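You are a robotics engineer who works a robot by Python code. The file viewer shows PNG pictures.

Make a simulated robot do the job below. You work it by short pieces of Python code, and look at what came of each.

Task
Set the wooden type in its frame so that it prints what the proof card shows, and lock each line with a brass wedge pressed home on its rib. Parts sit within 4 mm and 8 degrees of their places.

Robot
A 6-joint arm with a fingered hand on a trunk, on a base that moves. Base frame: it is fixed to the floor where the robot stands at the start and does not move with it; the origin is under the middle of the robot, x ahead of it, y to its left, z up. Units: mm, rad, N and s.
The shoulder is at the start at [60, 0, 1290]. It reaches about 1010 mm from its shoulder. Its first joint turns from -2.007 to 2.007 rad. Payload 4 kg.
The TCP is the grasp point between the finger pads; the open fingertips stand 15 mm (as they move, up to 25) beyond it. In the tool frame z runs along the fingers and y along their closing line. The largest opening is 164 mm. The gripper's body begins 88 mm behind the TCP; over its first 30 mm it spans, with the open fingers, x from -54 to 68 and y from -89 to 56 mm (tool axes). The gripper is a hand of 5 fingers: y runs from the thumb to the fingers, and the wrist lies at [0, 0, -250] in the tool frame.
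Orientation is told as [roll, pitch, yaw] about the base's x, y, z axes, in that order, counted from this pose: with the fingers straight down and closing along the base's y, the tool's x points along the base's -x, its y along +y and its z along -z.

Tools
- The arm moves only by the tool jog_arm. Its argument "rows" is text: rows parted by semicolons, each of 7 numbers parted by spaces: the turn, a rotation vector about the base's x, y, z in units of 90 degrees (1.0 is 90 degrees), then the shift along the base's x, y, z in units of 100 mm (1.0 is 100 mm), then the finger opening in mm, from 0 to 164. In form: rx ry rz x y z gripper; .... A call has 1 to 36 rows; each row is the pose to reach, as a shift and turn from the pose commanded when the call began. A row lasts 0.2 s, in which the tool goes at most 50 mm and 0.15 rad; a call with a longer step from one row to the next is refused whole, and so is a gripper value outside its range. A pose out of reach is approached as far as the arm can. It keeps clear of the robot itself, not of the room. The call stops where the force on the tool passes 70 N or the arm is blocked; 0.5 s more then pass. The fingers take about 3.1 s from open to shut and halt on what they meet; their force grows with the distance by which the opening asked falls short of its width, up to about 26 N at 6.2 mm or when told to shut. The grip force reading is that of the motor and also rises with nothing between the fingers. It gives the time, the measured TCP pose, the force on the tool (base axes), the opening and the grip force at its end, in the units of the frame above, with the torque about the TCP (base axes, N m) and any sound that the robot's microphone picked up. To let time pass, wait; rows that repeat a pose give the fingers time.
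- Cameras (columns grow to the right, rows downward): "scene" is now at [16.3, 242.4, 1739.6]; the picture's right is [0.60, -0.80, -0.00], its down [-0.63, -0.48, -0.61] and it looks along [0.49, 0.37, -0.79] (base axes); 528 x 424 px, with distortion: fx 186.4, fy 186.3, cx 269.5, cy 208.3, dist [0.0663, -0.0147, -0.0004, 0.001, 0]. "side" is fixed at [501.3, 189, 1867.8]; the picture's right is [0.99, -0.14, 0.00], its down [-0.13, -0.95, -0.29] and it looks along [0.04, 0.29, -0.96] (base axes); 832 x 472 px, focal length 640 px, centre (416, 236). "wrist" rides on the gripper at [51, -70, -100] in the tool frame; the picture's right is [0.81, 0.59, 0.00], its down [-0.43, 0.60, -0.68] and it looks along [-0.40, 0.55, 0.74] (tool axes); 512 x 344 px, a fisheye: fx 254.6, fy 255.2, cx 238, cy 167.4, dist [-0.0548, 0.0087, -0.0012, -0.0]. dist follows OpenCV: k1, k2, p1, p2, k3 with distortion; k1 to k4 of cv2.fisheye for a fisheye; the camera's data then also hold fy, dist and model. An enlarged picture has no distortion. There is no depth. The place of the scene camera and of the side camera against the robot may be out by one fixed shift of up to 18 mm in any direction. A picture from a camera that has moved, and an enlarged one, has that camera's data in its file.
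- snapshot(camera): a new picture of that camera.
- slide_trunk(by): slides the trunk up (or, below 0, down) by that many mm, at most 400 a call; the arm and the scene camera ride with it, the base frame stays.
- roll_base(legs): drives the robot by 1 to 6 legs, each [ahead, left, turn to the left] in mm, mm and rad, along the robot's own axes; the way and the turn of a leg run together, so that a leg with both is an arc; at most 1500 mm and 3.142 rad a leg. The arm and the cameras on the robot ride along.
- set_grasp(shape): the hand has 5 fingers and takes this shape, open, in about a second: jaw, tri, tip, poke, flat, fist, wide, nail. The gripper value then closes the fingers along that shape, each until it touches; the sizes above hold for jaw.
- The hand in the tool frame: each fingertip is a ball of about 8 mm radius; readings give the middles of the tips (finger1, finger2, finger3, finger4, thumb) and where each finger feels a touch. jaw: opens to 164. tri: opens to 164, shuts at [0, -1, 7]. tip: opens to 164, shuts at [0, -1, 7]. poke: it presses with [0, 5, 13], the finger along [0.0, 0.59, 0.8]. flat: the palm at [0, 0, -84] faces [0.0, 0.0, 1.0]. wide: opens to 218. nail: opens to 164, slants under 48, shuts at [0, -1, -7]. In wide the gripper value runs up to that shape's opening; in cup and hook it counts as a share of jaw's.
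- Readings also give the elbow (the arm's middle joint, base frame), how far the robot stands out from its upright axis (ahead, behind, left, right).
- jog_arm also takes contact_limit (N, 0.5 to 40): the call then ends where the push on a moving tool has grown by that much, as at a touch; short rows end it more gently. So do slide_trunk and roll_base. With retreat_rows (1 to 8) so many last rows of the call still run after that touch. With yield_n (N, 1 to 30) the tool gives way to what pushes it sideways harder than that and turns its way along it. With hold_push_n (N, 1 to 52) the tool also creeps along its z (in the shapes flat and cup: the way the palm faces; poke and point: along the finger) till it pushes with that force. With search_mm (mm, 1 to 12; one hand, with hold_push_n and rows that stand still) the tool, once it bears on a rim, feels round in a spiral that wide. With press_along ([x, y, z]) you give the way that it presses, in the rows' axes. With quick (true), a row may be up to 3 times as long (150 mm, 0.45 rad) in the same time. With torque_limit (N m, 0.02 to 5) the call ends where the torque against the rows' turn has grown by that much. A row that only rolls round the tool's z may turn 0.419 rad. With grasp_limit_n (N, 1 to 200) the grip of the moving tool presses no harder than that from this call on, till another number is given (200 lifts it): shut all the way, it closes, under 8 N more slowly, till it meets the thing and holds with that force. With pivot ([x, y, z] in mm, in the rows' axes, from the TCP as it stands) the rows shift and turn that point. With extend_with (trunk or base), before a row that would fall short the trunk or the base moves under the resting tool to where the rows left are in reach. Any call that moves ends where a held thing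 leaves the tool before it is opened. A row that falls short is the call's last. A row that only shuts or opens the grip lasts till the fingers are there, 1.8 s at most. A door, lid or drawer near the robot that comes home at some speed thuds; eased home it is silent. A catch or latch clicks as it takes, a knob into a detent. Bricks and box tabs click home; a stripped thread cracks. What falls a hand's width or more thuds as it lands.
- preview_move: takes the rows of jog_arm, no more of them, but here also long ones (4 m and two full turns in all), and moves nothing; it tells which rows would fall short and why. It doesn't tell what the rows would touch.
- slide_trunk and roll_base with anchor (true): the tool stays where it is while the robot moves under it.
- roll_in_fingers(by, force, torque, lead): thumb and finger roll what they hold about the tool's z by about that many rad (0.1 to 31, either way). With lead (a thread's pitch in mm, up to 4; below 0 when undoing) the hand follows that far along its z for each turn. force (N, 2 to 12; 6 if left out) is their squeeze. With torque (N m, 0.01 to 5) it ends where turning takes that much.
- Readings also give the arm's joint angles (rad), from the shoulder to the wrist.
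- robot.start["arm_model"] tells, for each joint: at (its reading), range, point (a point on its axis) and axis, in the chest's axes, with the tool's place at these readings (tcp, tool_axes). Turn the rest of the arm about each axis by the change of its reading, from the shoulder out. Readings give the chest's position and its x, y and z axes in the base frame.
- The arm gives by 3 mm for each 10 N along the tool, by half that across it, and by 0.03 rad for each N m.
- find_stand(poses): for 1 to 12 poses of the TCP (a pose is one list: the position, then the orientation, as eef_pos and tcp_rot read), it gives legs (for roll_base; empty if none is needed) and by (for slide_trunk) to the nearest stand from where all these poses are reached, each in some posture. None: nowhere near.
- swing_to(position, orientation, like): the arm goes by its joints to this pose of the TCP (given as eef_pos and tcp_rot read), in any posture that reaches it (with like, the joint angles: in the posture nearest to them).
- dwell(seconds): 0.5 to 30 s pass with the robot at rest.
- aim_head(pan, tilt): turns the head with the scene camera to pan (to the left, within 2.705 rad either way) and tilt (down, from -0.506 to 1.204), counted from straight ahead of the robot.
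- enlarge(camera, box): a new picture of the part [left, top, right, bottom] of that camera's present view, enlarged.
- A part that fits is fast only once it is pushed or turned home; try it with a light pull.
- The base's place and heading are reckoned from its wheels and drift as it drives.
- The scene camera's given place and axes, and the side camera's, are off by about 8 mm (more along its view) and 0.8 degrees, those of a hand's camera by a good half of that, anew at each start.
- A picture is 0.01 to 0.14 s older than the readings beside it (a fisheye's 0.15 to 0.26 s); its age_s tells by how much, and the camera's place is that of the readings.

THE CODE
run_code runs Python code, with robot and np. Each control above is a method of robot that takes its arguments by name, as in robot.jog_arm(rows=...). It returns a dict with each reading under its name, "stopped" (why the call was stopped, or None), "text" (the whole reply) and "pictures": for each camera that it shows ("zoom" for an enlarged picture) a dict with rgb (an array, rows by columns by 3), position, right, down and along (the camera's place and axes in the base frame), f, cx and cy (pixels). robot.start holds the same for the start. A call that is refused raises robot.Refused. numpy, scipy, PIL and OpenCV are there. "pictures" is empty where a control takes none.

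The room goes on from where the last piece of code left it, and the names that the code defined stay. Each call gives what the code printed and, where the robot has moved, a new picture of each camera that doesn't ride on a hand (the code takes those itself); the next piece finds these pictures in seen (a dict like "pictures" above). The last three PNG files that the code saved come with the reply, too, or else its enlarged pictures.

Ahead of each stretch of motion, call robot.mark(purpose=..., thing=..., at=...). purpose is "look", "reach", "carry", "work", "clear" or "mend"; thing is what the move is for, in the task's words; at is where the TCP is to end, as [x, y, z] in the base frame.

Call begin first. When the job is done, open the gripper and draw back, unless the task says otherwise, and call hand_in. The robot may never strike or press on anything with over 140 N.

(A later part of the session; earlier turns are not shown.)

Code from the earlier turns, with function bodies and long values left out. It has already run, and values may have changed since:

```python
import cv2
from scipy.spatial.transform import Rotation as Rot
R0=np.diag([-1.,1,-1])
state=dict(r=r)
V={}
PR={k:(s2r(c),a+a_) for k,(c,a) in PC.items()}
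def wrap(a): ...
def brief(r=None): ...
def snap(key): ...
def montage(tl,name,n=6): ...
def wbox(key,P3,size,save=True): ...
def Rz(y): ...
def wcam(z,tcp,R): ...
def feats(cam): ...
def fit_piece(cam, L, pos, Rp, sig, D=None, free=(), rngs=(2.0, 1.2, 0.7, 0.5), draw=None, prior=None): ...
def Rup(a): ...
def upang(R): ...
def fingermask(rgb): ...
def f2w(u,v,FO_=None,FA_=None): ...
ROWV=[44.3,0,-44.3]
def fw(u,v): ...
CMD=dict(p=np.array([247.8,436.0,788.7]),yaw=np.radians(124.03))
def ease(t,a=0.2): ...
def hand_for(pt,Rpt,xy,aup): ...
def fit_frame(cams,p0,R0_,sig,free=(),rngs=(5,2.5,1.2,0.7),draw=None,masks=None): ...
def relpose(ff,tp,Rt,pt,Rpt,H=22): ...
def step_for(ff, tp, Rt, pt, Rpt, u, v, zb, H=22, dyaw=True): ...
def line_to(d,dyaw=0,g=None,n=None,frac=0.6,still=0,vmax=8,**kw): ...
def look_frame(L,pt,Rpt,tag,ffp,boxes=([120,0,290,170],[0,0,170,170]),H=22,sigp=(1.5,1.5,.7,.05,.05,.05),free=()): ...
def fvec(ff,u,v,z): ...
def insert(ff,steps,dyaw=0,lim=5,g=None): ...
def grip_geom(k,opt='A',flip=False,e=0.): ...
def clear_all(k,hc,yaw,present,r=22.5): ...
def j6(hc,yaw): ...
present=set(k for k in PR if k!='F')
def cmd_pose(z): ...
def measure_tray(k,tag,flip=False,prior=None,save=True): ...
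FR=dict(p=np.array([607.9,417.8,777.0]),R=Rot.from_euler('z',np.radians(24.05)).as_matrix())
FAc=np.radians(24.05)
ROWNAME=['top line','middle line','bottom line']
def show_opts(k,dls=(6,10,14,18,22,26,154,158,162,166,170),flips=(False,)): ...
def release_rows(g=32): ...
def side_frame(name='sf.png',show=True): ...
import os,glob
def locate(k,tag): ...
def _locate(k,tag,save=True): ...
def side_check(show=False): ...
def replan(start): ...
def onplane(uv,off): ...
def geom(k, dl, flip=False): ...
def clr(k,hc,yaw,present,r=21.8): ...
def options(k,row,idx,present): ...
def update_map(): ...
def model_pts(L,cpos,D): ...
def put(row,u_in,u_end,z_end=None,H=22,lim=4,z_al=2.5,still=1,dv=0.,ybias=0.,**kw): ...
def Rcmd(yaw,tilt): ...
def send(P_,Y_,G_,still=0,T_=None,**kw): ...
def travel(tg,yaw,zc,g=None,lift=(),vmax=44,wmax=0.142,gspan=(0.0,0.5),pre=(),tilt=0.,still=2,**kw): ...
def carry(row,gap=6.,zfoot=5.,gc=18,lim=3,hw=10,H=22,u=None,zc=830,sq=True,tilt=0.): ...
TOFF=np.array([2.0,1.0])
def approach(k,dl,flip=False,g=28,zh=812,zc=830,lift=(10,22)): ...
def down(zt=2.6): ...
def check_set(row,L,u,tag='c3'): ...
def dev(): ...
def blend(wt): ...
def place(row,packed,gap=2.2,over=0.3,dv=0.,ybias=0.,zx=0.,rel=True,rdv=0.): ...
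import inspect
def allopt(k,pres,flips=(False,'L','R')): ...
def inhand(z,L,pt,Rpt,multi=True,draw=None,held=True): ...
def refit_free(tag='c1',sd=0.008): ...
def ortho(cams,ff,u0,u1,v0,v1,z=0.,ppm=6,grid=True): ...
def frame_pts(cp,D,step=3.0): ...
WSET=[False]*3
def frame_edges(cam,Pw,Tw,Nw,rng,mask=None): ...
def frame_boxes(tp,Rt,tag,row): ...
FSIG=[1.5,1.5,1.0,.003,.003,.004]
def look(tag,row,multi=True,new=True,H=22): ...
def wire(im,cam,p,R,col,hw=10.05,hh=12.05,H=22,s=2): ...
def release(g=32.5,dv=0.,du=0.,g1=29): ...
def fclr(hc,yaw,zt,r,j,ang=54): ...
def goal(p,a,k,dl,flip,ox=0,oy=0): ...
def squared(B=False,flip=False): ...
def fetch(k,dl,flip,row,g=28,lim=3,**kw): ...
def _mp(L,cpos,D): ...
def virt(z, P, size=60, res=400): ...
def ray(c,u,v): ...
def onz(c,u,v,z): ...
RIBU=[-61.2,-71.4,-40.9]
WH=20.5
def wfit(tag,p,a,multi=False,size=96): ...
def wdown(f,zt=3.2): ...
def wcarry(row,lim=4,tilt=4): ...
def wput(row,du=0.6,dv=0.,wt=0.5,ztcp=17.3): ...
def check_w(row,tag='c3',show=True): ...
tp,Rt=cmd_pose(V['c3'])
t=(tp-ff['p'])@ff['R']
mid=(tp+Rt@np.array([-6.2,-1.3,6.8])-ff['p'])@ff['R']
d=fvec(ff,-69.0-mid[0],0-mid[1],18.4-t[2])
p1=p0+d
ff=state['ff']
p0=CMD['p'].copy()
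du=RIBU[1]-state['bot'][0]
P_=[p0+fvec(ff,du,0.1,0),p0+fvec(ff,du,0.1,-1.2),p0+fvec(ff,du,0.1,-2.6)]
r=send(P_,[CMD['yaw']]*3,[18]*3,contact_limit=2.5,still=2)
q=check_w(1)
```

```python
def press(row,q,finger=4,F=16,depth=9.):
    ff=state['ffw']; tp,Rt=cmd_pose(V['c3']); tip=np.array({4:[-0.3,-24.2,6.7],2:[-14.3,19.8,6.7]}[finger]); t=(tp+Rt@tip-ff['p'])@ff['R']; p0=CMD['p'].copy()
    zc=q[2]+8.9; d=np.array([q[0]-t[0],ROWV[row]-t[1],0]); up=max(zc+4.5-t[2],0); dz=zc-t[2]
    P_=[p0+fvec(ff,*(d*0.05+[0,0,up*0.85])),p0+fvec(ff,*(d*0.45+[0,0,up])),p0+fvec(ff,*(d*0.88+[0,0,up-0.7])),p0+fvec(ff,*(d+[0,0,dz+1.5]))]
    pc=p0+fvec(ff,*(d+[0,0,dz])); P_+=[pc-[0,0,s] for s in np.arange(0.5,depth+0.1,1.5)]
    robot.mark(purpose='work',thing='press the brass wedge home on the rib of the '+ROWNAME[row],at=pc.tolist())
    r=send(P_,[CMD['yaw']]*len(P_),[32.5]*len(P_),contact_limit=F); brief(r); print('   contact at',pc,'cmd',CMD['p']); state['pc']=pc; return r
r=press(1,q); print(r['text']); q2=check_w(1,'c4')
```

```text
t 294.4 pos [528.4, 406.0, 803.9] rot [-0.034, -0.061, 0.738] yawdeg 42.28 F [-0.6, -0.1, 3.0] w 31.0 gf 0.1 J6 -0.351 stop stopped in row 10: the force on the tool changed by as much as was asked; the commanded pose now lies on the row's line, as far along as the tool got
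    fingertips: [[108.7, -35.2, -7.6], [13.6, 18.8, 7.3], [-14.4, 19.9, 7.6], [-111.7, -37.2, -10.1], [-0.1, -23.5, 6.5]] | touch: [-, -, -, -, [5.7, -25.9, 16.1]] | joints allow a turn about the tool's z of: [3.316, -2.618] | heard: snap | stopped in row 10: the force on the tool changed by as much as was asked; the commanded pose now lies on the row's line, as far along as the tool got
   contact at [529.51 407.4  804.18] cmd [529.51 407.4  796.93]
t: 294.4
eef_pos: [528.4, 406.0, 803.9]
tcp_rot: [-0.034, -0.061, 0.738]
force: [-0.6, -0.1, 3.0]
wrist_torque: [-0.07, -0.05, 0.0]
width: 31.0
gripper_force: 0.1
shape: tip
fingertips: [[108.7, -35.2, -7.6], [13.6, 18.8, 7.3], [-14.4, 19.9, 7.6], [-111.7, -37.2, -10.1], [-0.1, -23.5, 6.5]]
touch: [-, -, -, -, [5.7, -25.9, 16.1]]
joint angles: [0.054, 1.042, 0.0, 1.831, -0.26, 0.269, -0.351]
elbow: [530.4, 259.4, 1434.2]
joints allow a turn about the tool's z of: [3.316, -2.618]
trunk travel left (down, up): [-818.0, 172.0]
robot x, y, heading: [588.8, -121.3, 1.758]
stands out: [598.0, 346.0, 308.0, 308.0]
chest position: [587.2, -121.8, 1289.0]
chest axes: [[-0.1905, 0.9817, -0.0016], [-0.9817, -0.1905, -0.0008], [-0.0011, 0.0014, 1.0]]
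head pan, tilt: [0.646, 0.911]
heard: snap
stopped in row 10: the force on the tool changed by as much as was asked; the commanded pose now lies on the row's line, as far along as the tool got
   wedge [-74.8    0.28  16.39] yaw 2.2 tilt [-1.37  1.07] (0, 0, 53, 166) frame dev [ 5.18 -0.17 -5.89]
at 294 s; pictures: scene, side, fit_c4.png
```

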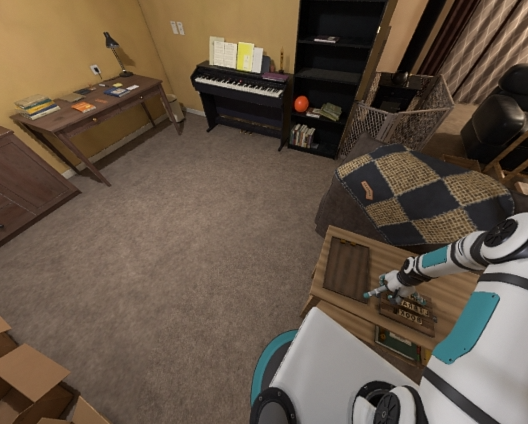

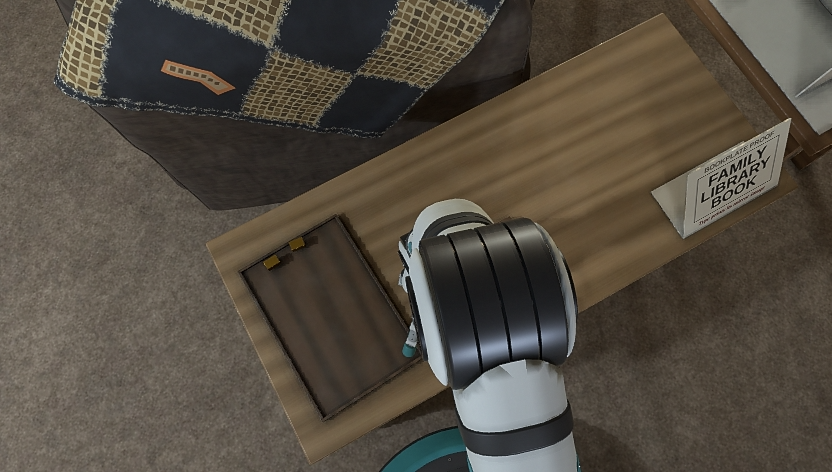

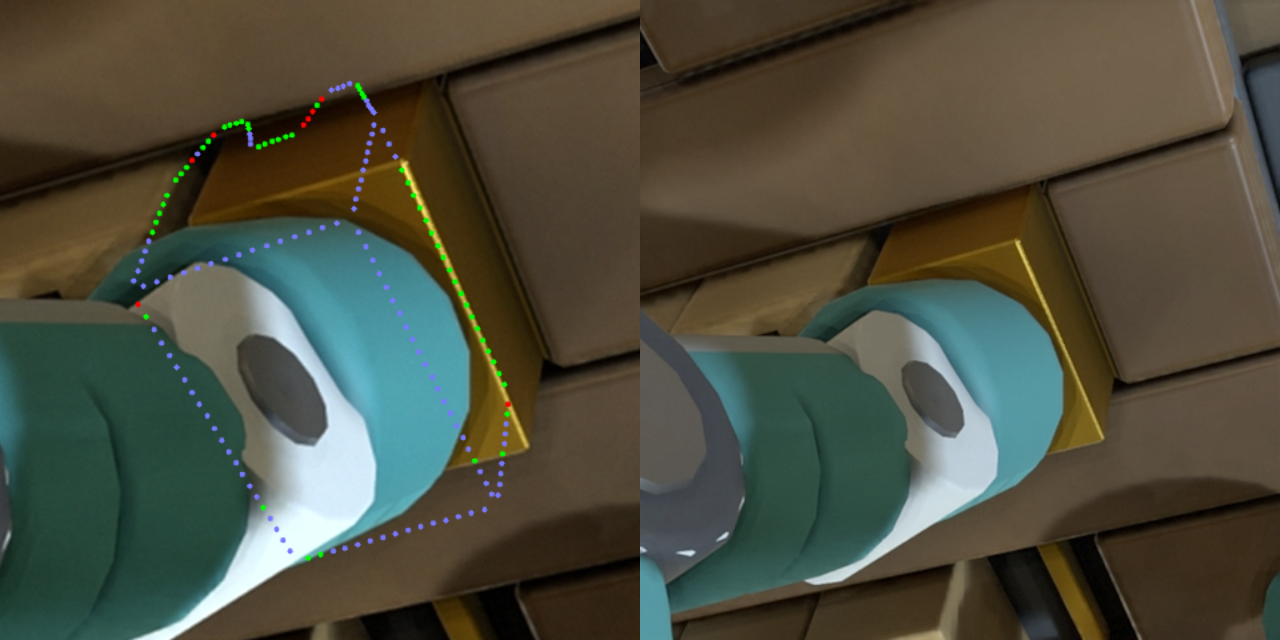

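```python
CMD['p']=state['pc']-[0,0,0.8]
q2=check_w(1,'c4'); print(side_check()[0])
state['pick']=('W2',19,False)
for k in ('W2',):
    hc,yaw=geom(k,19,False); print(clr(k,hc,yaw,present),np.degrees(j6(hc,yaw)))
```

```text
wedge [-71.45  -0.03  10.27] yaw 0.4 tilt [0.8  0.04] (0, 0, 83, 166) frame dev [-0.65 -0.06 -0.04]
tray check, off: {}
{}
[(54.1, 'W1'), (8.1, 'W1'), (16.7, 'W1'), (104.2, 'W1'), (118.3, 'W1')] -101.67678526813945
at 294 s; pictures: fit_c4.png
```

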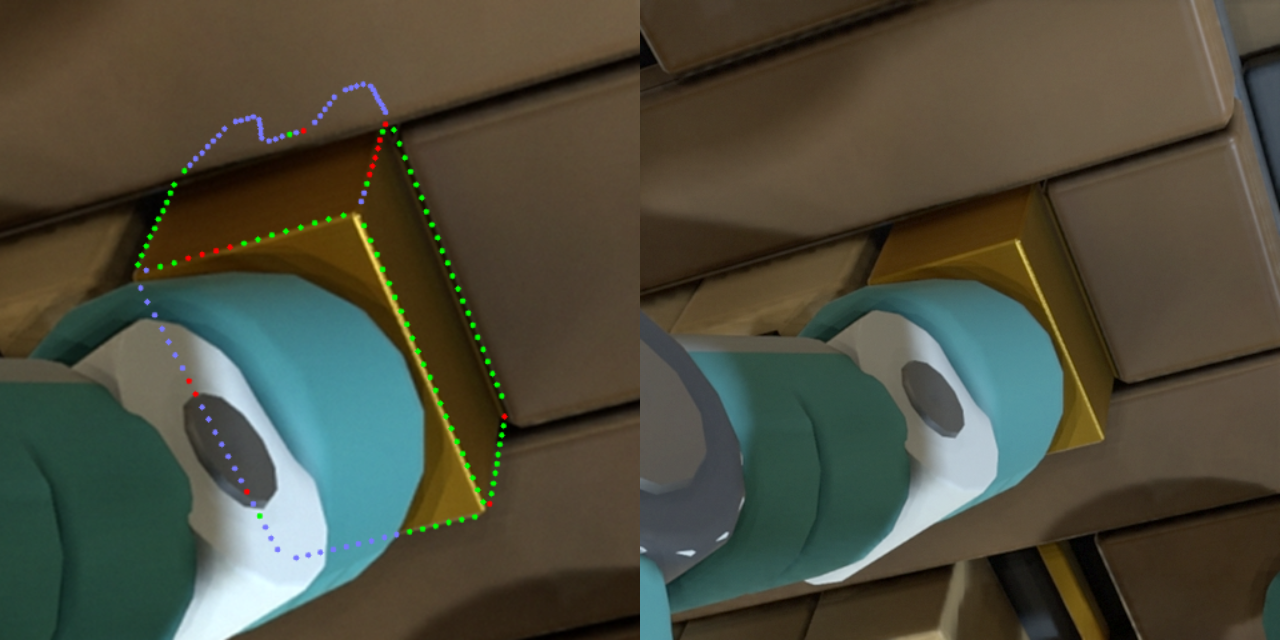

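```python
def wfetch(k,row,dl=19,zt=4.2,lift=(8,20)):
    hc,yaw=geom(k,dl,False); hc=hc+TOFF+[0.6,0]
    robot.mark(purpose='reach',thing='brass wedge',at=[*hc,789.])
    brief(travel([*hc,810],yaw,828,g=29,lift=lift,gspan=(0.1,0.15))); state['pick']=(k,dl,False); state['sidecam']=side_frame()
    f=wfit('h'+k,np.array([*(PR[k][0]+TOFF),784.6]),PR[k][1],multi=True)
    if f['inl'][2]<80: print('NOT SEEN'); return False
    p=f['p'].copy(); p[:2]=0.6*p[:2]+0.4*(PR[k][0]+TOFF+[0.8,-0.3]); p[2]=0.5*p[2]+0.5*784.8; a=(PR[k][1]+0.5*wrap(upang(f['R'])-PR[k][1])); hc,yaw=goal(p,a,k,dl,False)
    r=line_to(np.array([*hc,p[2]+zt])-CMD['p'],wrap(yaw-CMD['yaw']),frac=0.4,contact_limit=4,still=1); brief(r)
    f2=wfit('g'+k,p,a); pt=f2['pt']
    if r['stopped'] or f2['inl'][2]<70 or np.linalg.norm(pt[:2]-[-5.3,-1.5])>3.3: print('CHECK'); return False
    hc,yaw=goal(f2['p'],a,k,dl,False); tg=np.array([*hc,CMD['p'][2]+np.clip(3.9-pt[2],-1.5,1.5)]); d=tg-CMD['p']; print('   correction',d)
    state['pre']=[(tg,29),(tg,18)] if np.linalg.norm(d)>0.9 else [(CMD['p'].copy(),18)]
    return True
def wcarry(row,lim=4,tilt=4,zfoot=5.):
    k=state['pick'][0]; pt,Rpt=squared(); pt=np.array([-5.4,-1.5,3.8]); state['pt'],state['Rpt']=pt,Rpt; tilt=np.radians(tilt)
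    w=FR['p']+FR['R']@[RIBU[row]-0.3,ROWV[row],zfoot]; a0=upang(Rz(0)@Rpt); yaw=FAc+np.pi/2-a0; tg=w-Rcmd(yaw,tilt).as_matrix()@R0@(pt+Rpt@[0,0,-WH])
    state['held']='brass wedge'; robot.mark(purpose='carry',thing='brass wedge to the rib of the '+ROWNAME[row],at=(tg-[0,0,zfoot+7.5]).tolist())
    r=travel(tg,yaw,830,pre=state['pre'],lift=(6,17,30),grasp_limit_n=lim,tilt=tilt); brief(r); present.discard(k)
    look('c1',row,H=WH); os.remove('c1.png'); print(dev())
if wfetch('W2',0): wcarry(0)
```

```text
rows 16 turn 86 J6 -1.49
t 298.1 pos [290.5, 507.3, 811.5] rot [-0.006, 0.001, 2.243] yawdeg 128.51 F [0.4, 0.7, 0.7] w 27.8 gf 0.1 J6 -1.772 stop None
    mean force: [-0.05, 0.06, -0.01] | fingertips: [[109.2, -34.4, -6.3], [13.2, 18.1, 6.0], [-12.4, 17.8, 6.9], [-111.9, -36.3, -9.2], [-0.1, -22.1, 6.4]] | joints allow a turn about the tool's z of: [4.712, -1.222]
   wedge at [291.4  511.28 784.24] d [ 1.77 -1.69 -0.36] da -0.6 (0, 0, 126, 166) in tool [-3.27 -1.43 25.78]
t 299.6 pos [291.4, 506.8, 788.6] rot [-0.006, 0.001, 2.241] yawdeg 128.40 F [0.0, 0.6, -0.2] w 27.8 gf 0.1 J6 -1.772 stop None
    fingertips: [[109.2, -34.4, -6.3], [13.2, 18.1, 6.0], [-12.4, 17.8, 6.9], [-111.9, -36.3, -9.2], [-0.1, -22.1, 6.4]] | joints allow a turn about the tool's z of: [4.712, -1.222]
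   wedge at [290.74 510.79 785.7 ] d [-0.28 -1.04  1.19] da -0.2 (0, 0, 108, 166) in tool [-4.68 -0.87  3.01]
   correction [-0.28 -1.04  0.89]
rows 19 turn -84 J6 -0.67
t 304.1 pos [531.1, 431.2, 805.8] rot [-0.025, -0.071, 0.764] yawdeg 43.77 F [-1.4, -0.7, -1.1] w 19.4 gf 4.3 J6 -0.408 stop None
    mean force: [0.25, 0.16, -1.06] | fingertips: [[99.5, -33.5, -0.9], [8.3, 12.0, 4.9], [-11.2, 16.8, 6.7], [-102.1, -33.2, -0.6], [-1.4, -17.9, 7.2]] | touch: [-, -, [-8.4, 11.0, 7.1], -, [-2.5, -11.9, 7.4]] | joints allow a turn about the tool's z of: [3.316, -2.618]
   frame [610.85 419.07 779.85] 24.27 100 33 sd [0.09 0.09 0.26]
   in hand [-4.79 -0.73  4.67] (0, 0, 79, 166) | top [-62.29  45.07  22.78] foot [-60.72  45.06   2.34] yaw 0.68 tilt [-4.41  0.01]
   touch [[-0.3, 12.3, -2.4], [1.4, -11.3, -2.7]]
[-1.23  0.08  1.55]
at 304 s; pictures: scene, side, sf.png, fit_w.png, fit_c1.png
```

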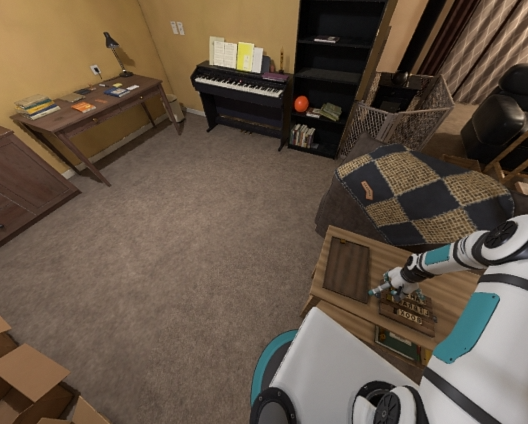

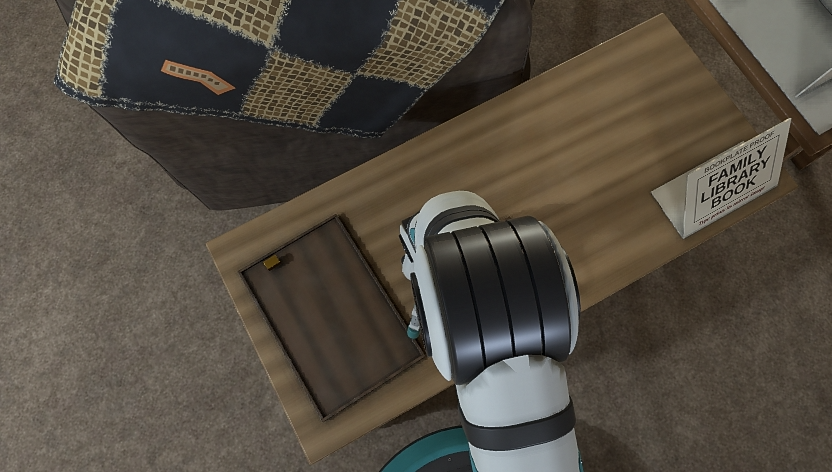

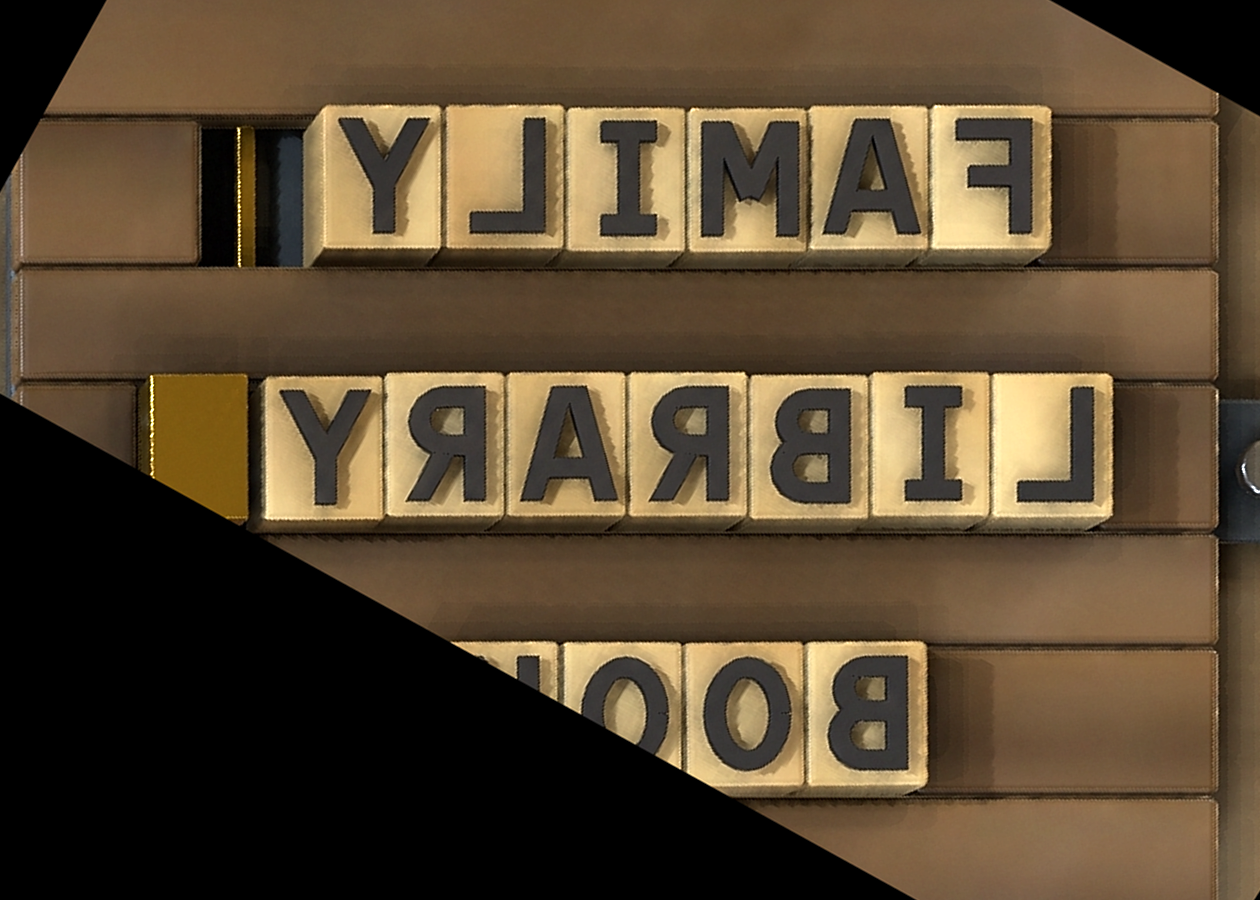

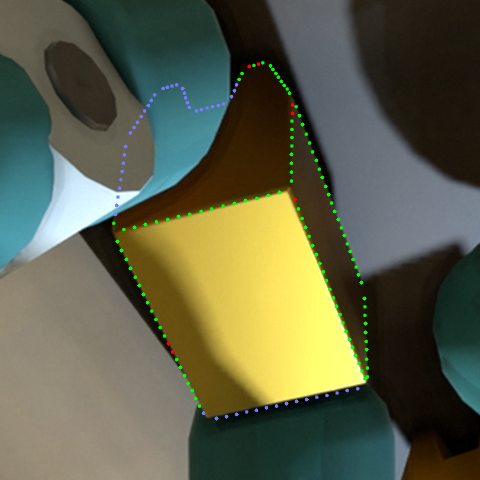

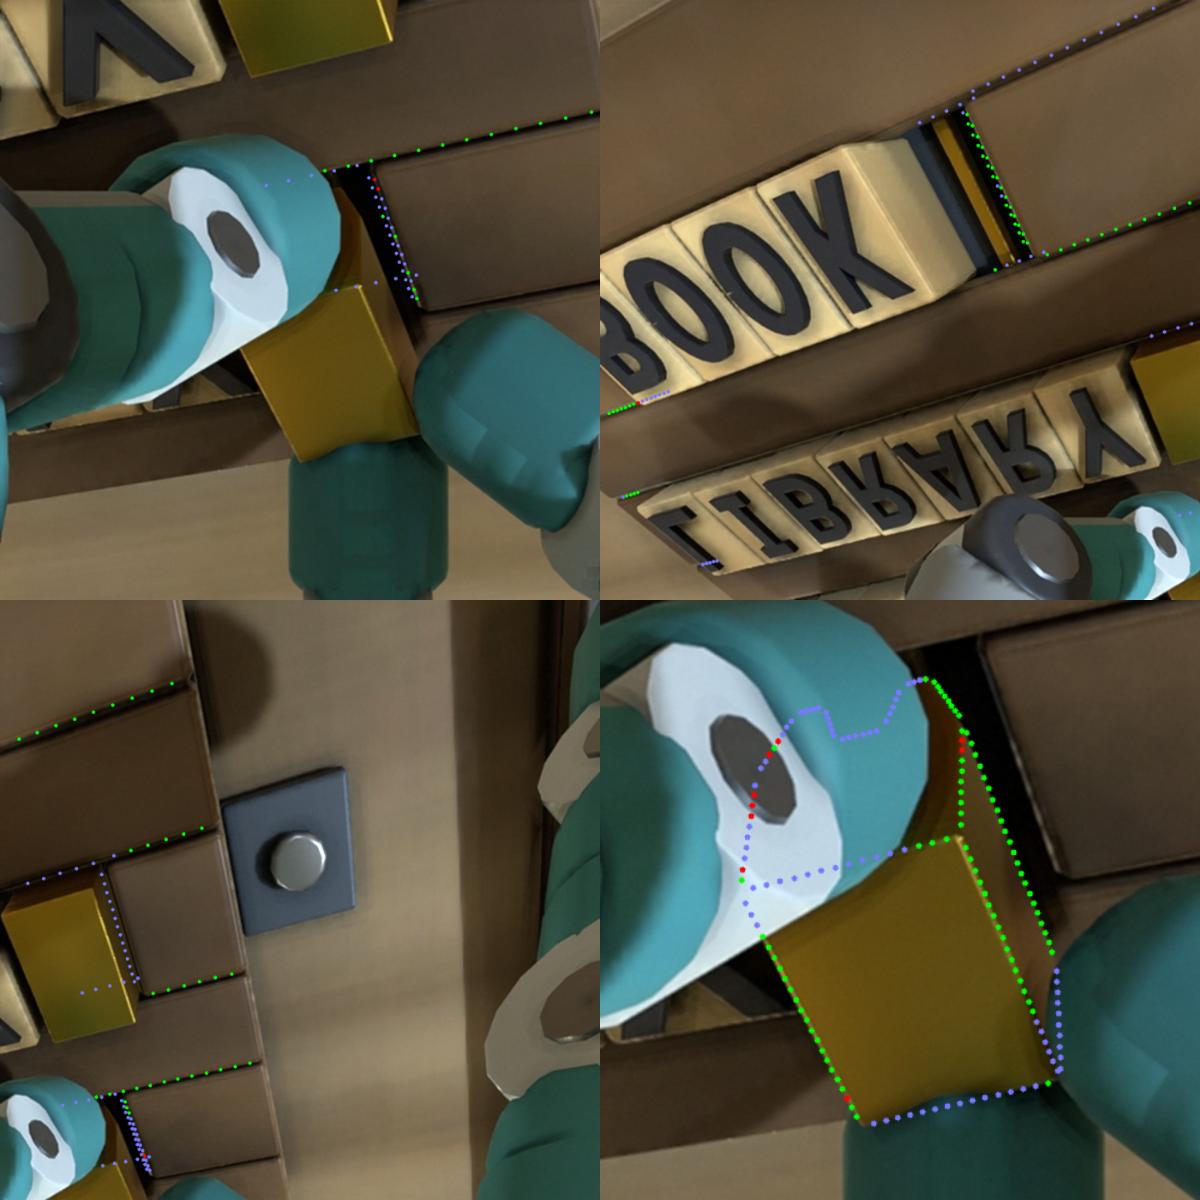

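```python
def wput(row,du=0.,dv=0.,wt=0.5,ztcp=17.3):
    blend(wt); pt=state['pt']; u=RIBU[row]+du; z_end=max(-8.0,ztcp-pt[2]-WH+0.15)
    ff,tp,Rt,pt,Rpt=[state[k] for k in ('ff','tp','Rt','pt','Rpt')]; v=ROWV[row]+dv; P_=[];Y_=[]; z0=relpose(ff,tp,Rt,pt,Rpt,WH)[1][2]
    d_al,dyw=step_for(ff,tp,Rt,pt,Rpt,u,v,min(2.5,z0),WH); n=max(1,int(np.ceil(max(abs(dyw)/0.1,np.linalg.norm(d_al)/3.5))))
    for i in range(1,n+1): P_.append(CMD['p']+d_al*i/n); Y_.append(CMD['yaw']+dyw*i/n)
    for z in (0.6,-2,(z_end-2)/2-0.5,z_end): P_.append(CMD['p']+step_for(ff,tp,Rt,pt,Rpt,u,v,z,WH)[0]); Y_.append(CMD['yaw']+dyw)
    r=send(P_,Y_,[state['g']]*len(P_),contact_limit=3,still=2); brief(r); print('   force in frame axes',np.array(r['force'])@ff['R'])
    look('c2',row,multi=False,H=WH); os.remove('c2.png'); print('   deviation',dev()); return r
r=wput(0,du=0.1,wt=0.6)
```

```text
t 305.7 pos [529.6, 430.6, 796.1] rot [-0.024, -0.069, 0.754] yawdeg 43.20 F [0.0, 0.1, 0.1] w 19.4 gf 4.1 J6 -0.391 stop None
    mean force: [0.47, -0.32, 0.61] | fingertips: [[99.5, -33.5, -0.9], [8.3, 12.0, 4.9], [-11.8, 17.0, 6.6], [-102.1, -33.2, -0.6], [-1.4, -17.9, 7.2]] | touch: [-, -, [-8.9, 10.9, 9.1], -, [-1.1, -13.5, 6.4]] | joints allow a turn about the tool's z of: [3.316, -2.618]
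   force in frame axes [0.04 0.09 0.1 ]
   frame [611.23 419.06 778.77] 24.18 81 28 sd [0.12 0.08 0.23]
   in hand [-4.93 -1.02  4.07] (0, 0, 69, 166) | top [-62.43  44.1   13.9 ] foot [-60.73  44.07  -6.53] yaw -0.71 tilt [-4.74  0.09]
   touch [[-0.3, 12.6, -5.1], [0.6, -13.0, -2.3]]
   deviation [-0.88 -0.09  0.47]
at 306 s; pictures: scene, side, fit_c2.png
```

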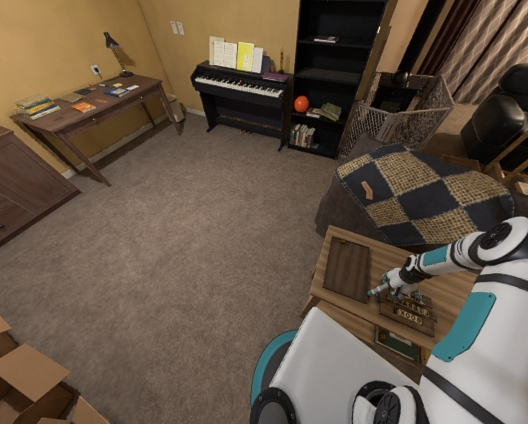

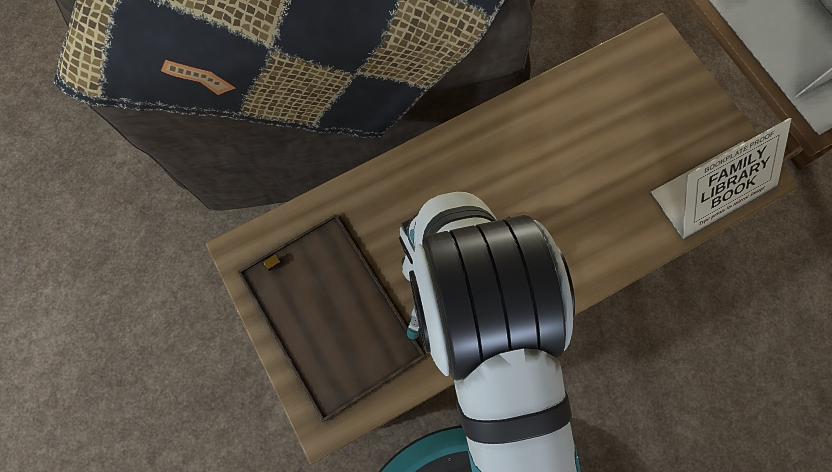

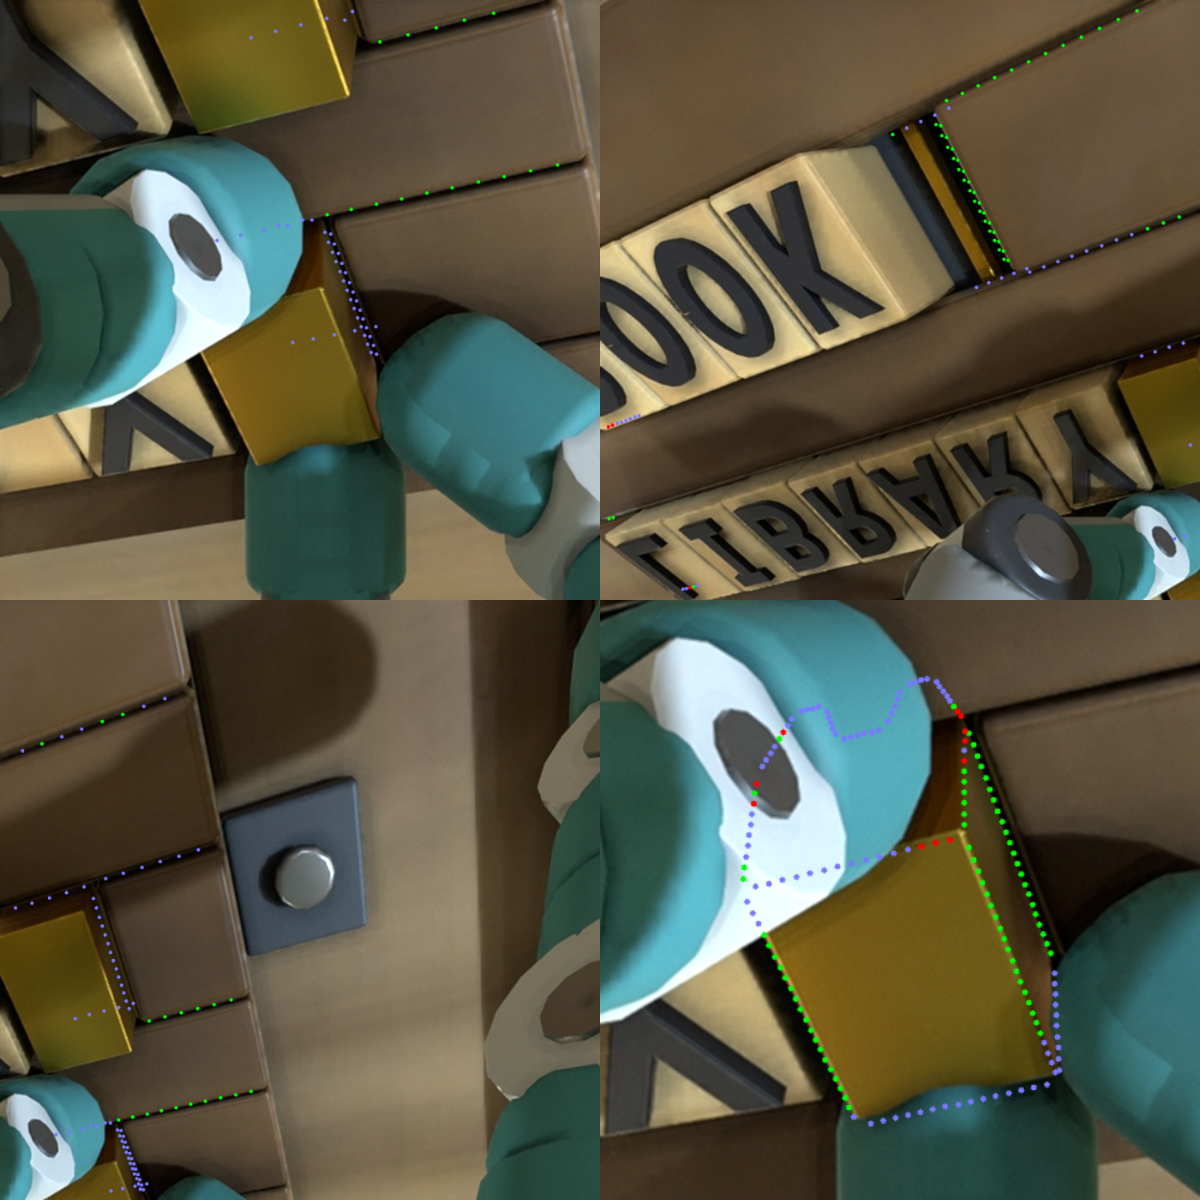

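```python
WSET[0]=True; print(release(dv=0.9)); q=check_w(0)
```

```text
t 307.6 pos [531.5, 430.8, 799.8] rot [-0.024, -0.069, 0.754] yawdeg 43.20 F [0.1, -0.5, 0.0] w 33.9 gf 0.0 J6 -0.393 stop None
    fingertips: [[112.1, -35.8, -10.3], [13.9, 18.4, 5.8], [-14.5, 19.8, 6.3], [-109.4, -35.8, -7.2], [0.6, -24.5, 6.2]] | joints allow a turn about the tool's z of: [3.316, -2.618]
   free: True
True
   wedge [-61.8   42.69  13.55] yaw 2.1 tilt [ 0.84 -5.58] (0, 0, 80, 166) frame dev [-0.77  0.66  1.04]
at 308 s; pictures: scene, side, fit_c3.png
```

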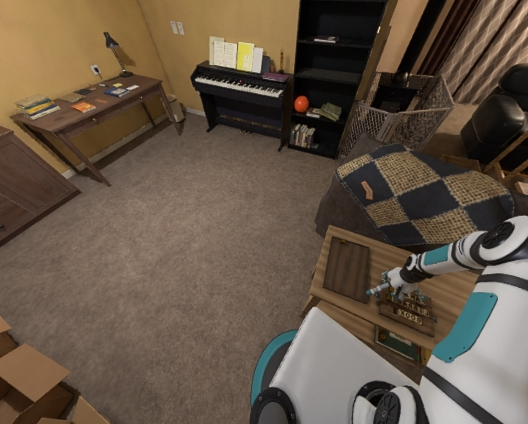

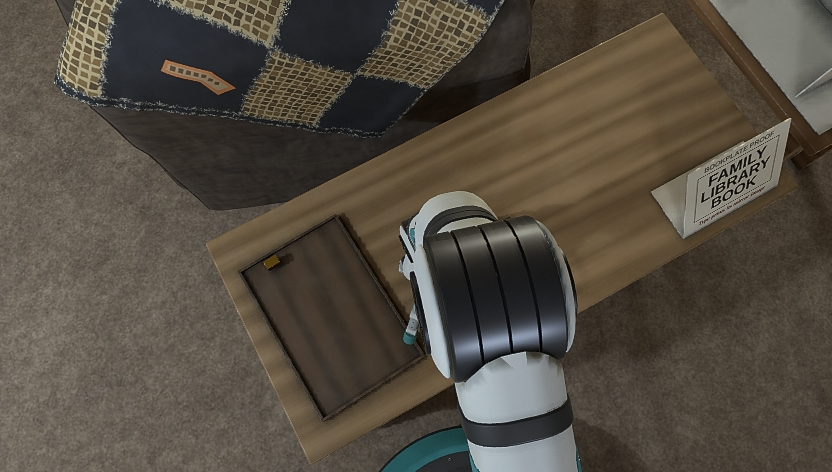

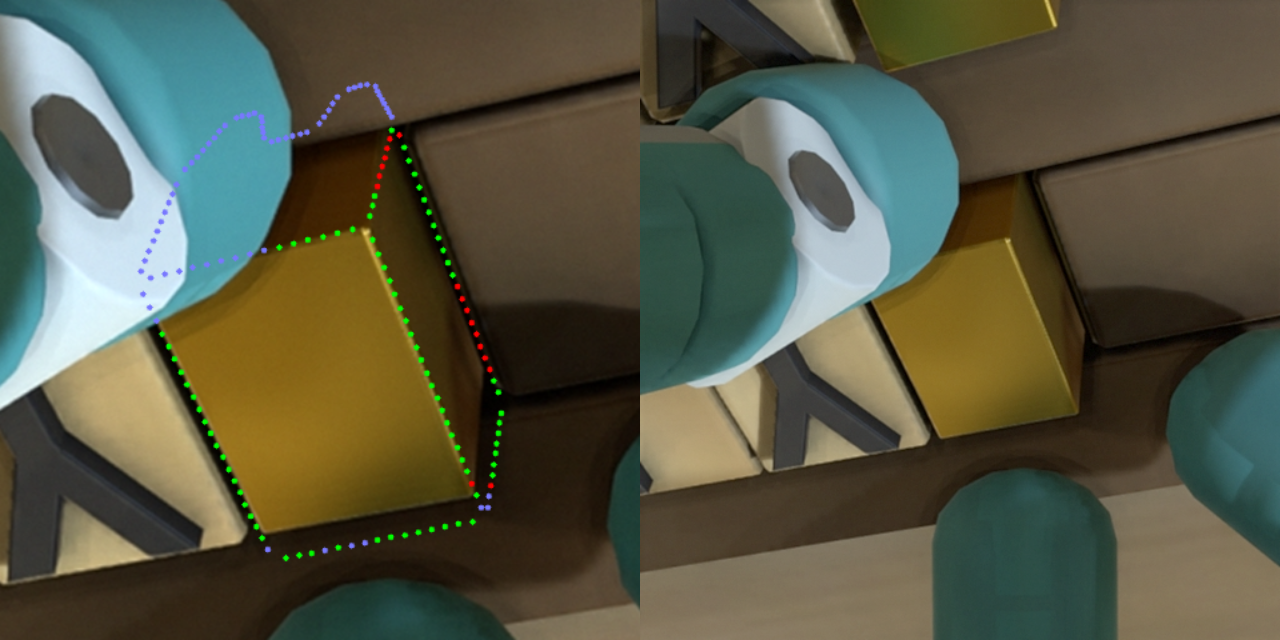

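```python
src=inspect.getsource(check_w).replace("for b in (10.7,12.5,14.2) for c in (0,-0.1)","for b in (8,9.3,10.7,12.5,14.2) for c in (0,)").replace("[2,2,2.5,.06,.1,.03],draw=t2","[2,2,2.5,.03,.06,.02],rngs=(2.5,1.5,1.0,0.6),draw=t2"); exec(src)
q=check_w(0)
```

```text
wedge [-61.54  44.24  12.9 ] yaw -0.1 tilt [-0.02  0.  ] (0, 0, 75, 166) frame dev [-0.76  0.66  1.04]
at 308 s; pictures: fit_c3.png
```

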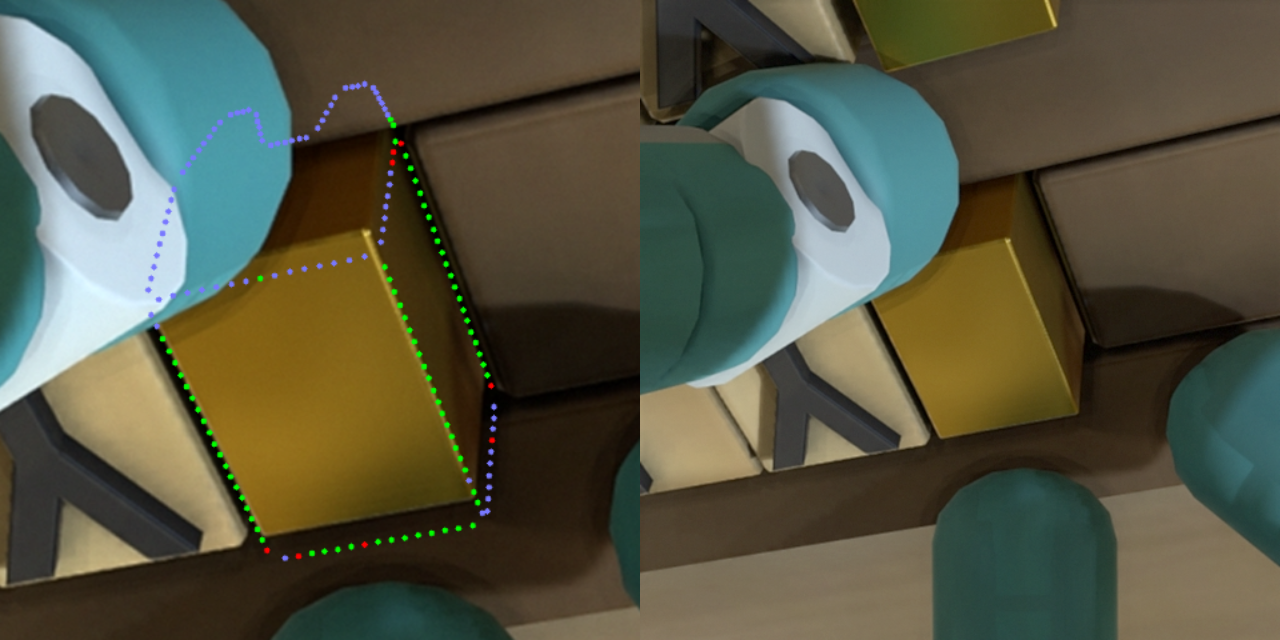

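```python
ff=state['ffw']; cam=state['cams'][0]; tl=[]
for z in (8,9,10):
    f=fit_piece(cam,'W',ff['p']+ff['R']@[RIBU[0],ROWV[0],z],ff['R'],[2,2,2.5,.02,.04,.02],rngs=(1.2,0.8,0.6),draw=tl); Rr=ff['R'].T@f['R']
    print(z,(f['p']-ff['p'])@ff['R'],np.degrees(Rr[:2,2]),f['inl'])
f=fit_piece(cam,'Y',ff['p']+ff['R']@[-40.6,ROWV[0],10.5],ff['R'],[2,1,1.5,.003,.003,.02],draw=tl); print('Y',(f['p']-ff['p'])@ff['R'],f['inl'])
montage(tl,'t.png',4)
```

```text
8 [-61.4   42.35  12.54] [-0.21  0.71] (0, 0, 86, 166)
9 [-61.42  42.33  12.58] [-0.32  0.77] (0, 0, 88, 166)
10 [-61.42  42.34  12.57] [-0.35  0.74] (0, 0, 88, 166)
Y [-40.8   45.05  10.46] (60, 71, 46, 156)
at 308 s; pictures: t.png
```

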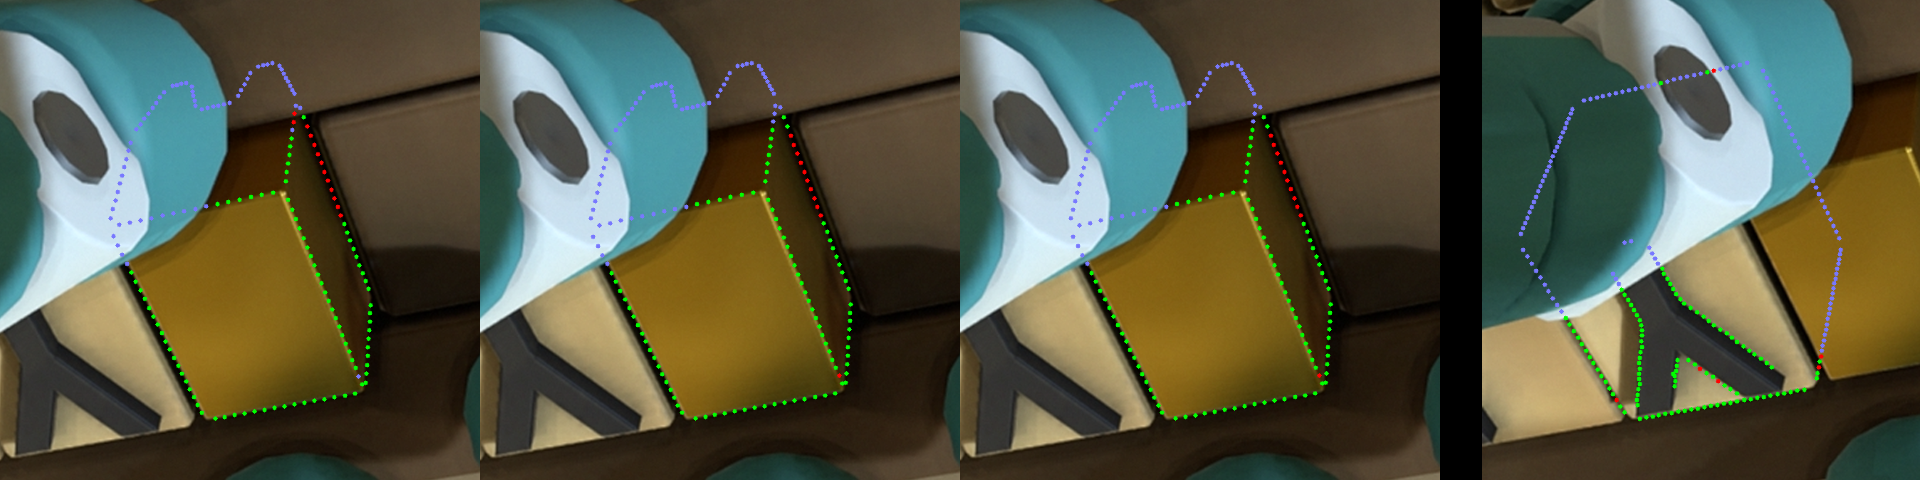

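```python
r=press(0,np.array([-61.0,44.3,10.2]))
if r['stopped']: CMD['p']=np.array([*state['pc'][:2],r['eef_pos'][2]-0.5])
print(r.get('heard'), CMD)
def check_w(row,tag='c3',show=True):
    snap(tag); os.remove(tag+'.png'); state['snap']=tag; tp,Rt=cmd_pose(V[tag]); u=RIBU[row]; w=FR['p']+FR['R']@[u,ROWV[row],12]; wbox(tag+'p',w-[0,0,6],110,False)
    ks=[tag+'p']+frame_boxes(tp,Rt,tag,row); cams=[wcam(V[q],tp,Rt) for q in ks]
    ff=fit_frame(cams,FR['p'],FR['R'],FSIG,rngs=(3,2,1.0,0.6)); best=None
    for du,z in [(a,b) for a in (0,1.2) for b in (9,10.3,12,14)]:
        t2=[]; f=fit_piece(cams[0],'W',ff['p']+ff['R']@[u+du,ROWV[row],z],ff['R'],[2,2,2.5,.02,.06,.02],rngs=(1.3,0.9,0.6),draw=t2,prior=lambda p,R:np.array([(((p-R[:,2]*16-ff['p'])@ff['R'])[1]-ROWV[row])/0.15]))
        if best is None or f['inl'][2]>best[0]: best=(f['inl'][2],f,t2)
    f=best[1]; q=(f['p']-ff['p'])@ff['R']; Rr=ff['R'].T@f['R']
    if show: montage([cv2.resize(best[2][0],(640,640)),cv2.resize(np.clip(cams[0]['rgb'].astype(float)**0.8*3.6,0,255).astype(np.uint8),(640,640))],'fit_'+tag+'.png',2)
    print('   wedge',q,'yaw %.1f'%np.degrees(wrap(upang(Rr)-np.pi/2)),'tilt',np.degrees(Rr[:2,2]),f['inl'],'frame dev',(ff['p']-FR['p'])@FR['R']); state['ffw']=ff; state['cams']=cams; return q
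q2=check_w(0,'c4'); print(side_check()[0])
```

```text
t 310.9 pos [519.0, 451.7, 804.8] rot [-0.031, -0.068, 0.748] yawdeg 42.86 F [-2.3, 1.5, 6.2] w 32.2 gf 0.0 J6 -0.412 stop stopped in row 10: the force on the tool changed by as much as was asked; the commanded pose now lies on the row's line, as far along as the tool got
    fingertips: [[112.5, -35.8, -11.0], [13.9, 18.4, 5.8], [-14.2, 19.9, 6.2], [-107.9, -34.7, -7.1], [0.2, -23.8, 6.9]] | touch: [-, -, -, -, [5.3, -25.4, 15.3]] | joints allow a turn about the tool's z of: [3.316, -2.618] | heard: snap | stopped in row 10: the force on the tool changed by as much as was asked; the commanded pose now lies on the row's line, as far along as the tool got
   contact at [520.04 452.41 804.52] cmd [520.04 452.41 797.27]
snap {'p': array([520.04, 452.41, 804.3 ]), 'yaw': np.float64(0.7504861928831401), 'tilt': np.float64(0.06981317007977318)}
   wedge [-61.13  44.3    9.98] yaw 0.0 tilt [1.09 0.2 ] (0, 0, 85, 166) frame dev [ 0.36 -0.34 -0.89]
tray check, off: {}
{}
at 311 s; pictures: scene, side, fit_c4.png
```

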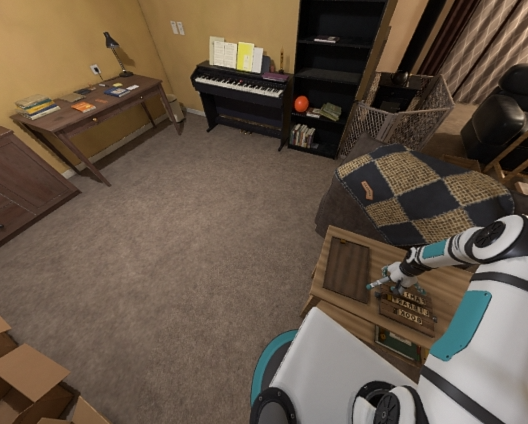

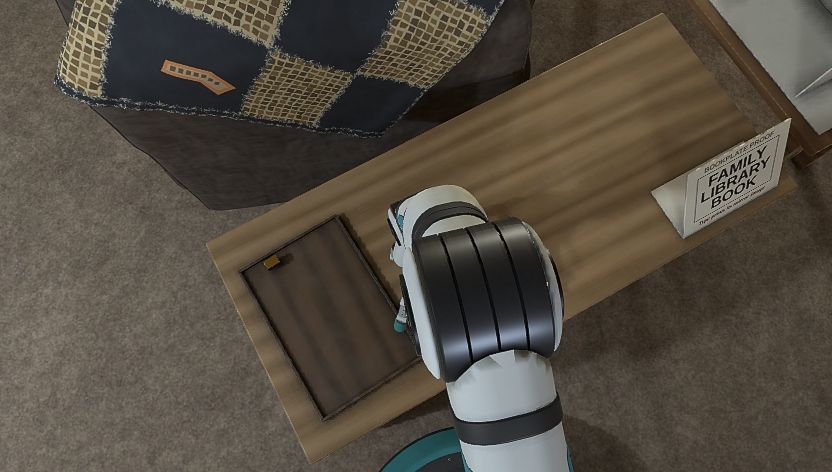

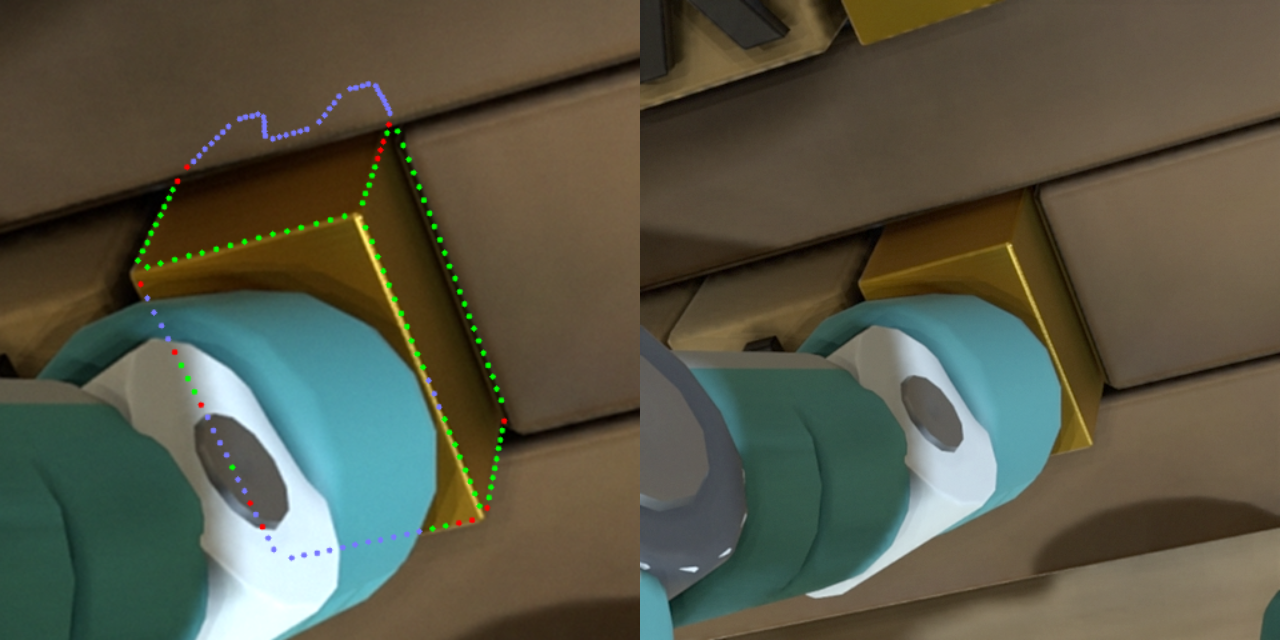

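```python
CMD['p'][2]=803.6
src=inspect.getsource(wcarry).replace("RIBU[row]-0.3","RIBU[row]-1.6").replace("zfoot=5.","zfoot=6."); exec(src)
if wfetch('W1',2): wcarry(2)
```

```text
rows 17 turn 95 J6 -1.64
t 315.1 pos [246.6, 476.5, 807.8] rot [0.001, 0.004, 2.417] yawdeg 138.48 F [0.6, -0.7, -0.4] w 29.0 gf 0.0 J6 -1.866 stop None
    mean force: [-0.4, 0.08, 0.23] | fingertips: [[112.4, -36.8, -11.6], [12.8, 17.8, 7.0], [-13.1, 17.1, 5.9], [-113.0, -35.9, -11.3], [0.1, -21.7, 6.2]] | joints allow a turn about the tool's z of: [4.887, -1.047]
   wedge at [245.53 482.84 786.42] d [ 1.03 -0.15  1.82] da -0.5 (0, 0, 111, 166) in tool [-4.96 -1.9  23.57]
t 316.7 pos [245.8, 477.8, 788.6] rot [0.001, 0.002, 2.415] yawdeg 138.37 F [0.5, 0.4, -0.8] w 29.0 gf 0.1 J6 -1.868 stop None
    fingertips: [[112.4, -36.8, -11.6], [12.8, 17.8, 7.0], [-13.1, 17.1, 5.9], [-113.0, -35.9, -11.3], [0.1, -21.7, 6.2]] | joints allow a turn about the tool's z of: [4.887, -1.047]
   wedge at [245.94 481.67 786.34] d [ 0.5  -1.1   0.73] da -0.5 (0, 0, 118, 166) in tool [-4.22 -1.23  3.47]
   correction [ 0.5  -1.1   0.43]
rows 20 turn -94 J6 -0.79
t 321.5 pos [583.4, 356.8, 808.8] rot [-0.022, -0.07, 0.763] yawdeg 43.72 F [-0.3, 0.7, -1.5] w 24.1 gf 3.9 J6 -0.209 stop None
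    mean force: [-0.16, 0.52, -0.63] | fingertips: [[97.8, -31.8, 1.1], [9.2, 12.2, 4.9], [-12.0, 15.8, 5.7], [-100.4, -33.4, 0.6], [0.1, -18.5, 6.4]] | touch: [-, -, [-9.9, 10.2, 5.9], -, [-2.2, -13.2, 6.2]] | joints allow a turn about the tool's z of: [3.316, -2.793]
   frame [612.18 420.63 778.71] 24.17 89 15 sd [0.16 0.29 0.36]
   in hand [-4.96 -1.43  1.44] (0, 0, 93, 166) | top [-45.21 -45.22  28.48] foot [-43.37 -45.12   8.06] yaw -0.05 tilt [-5.15 -0.28]
   touch [[0.7, 12.6, -4.5], [1.3, -12.0, -4.7]]
[0.63 0.95 0.41]
at 322 s; pictures: scene, side, sf.png, fit_w.png, fit_c1.png
```

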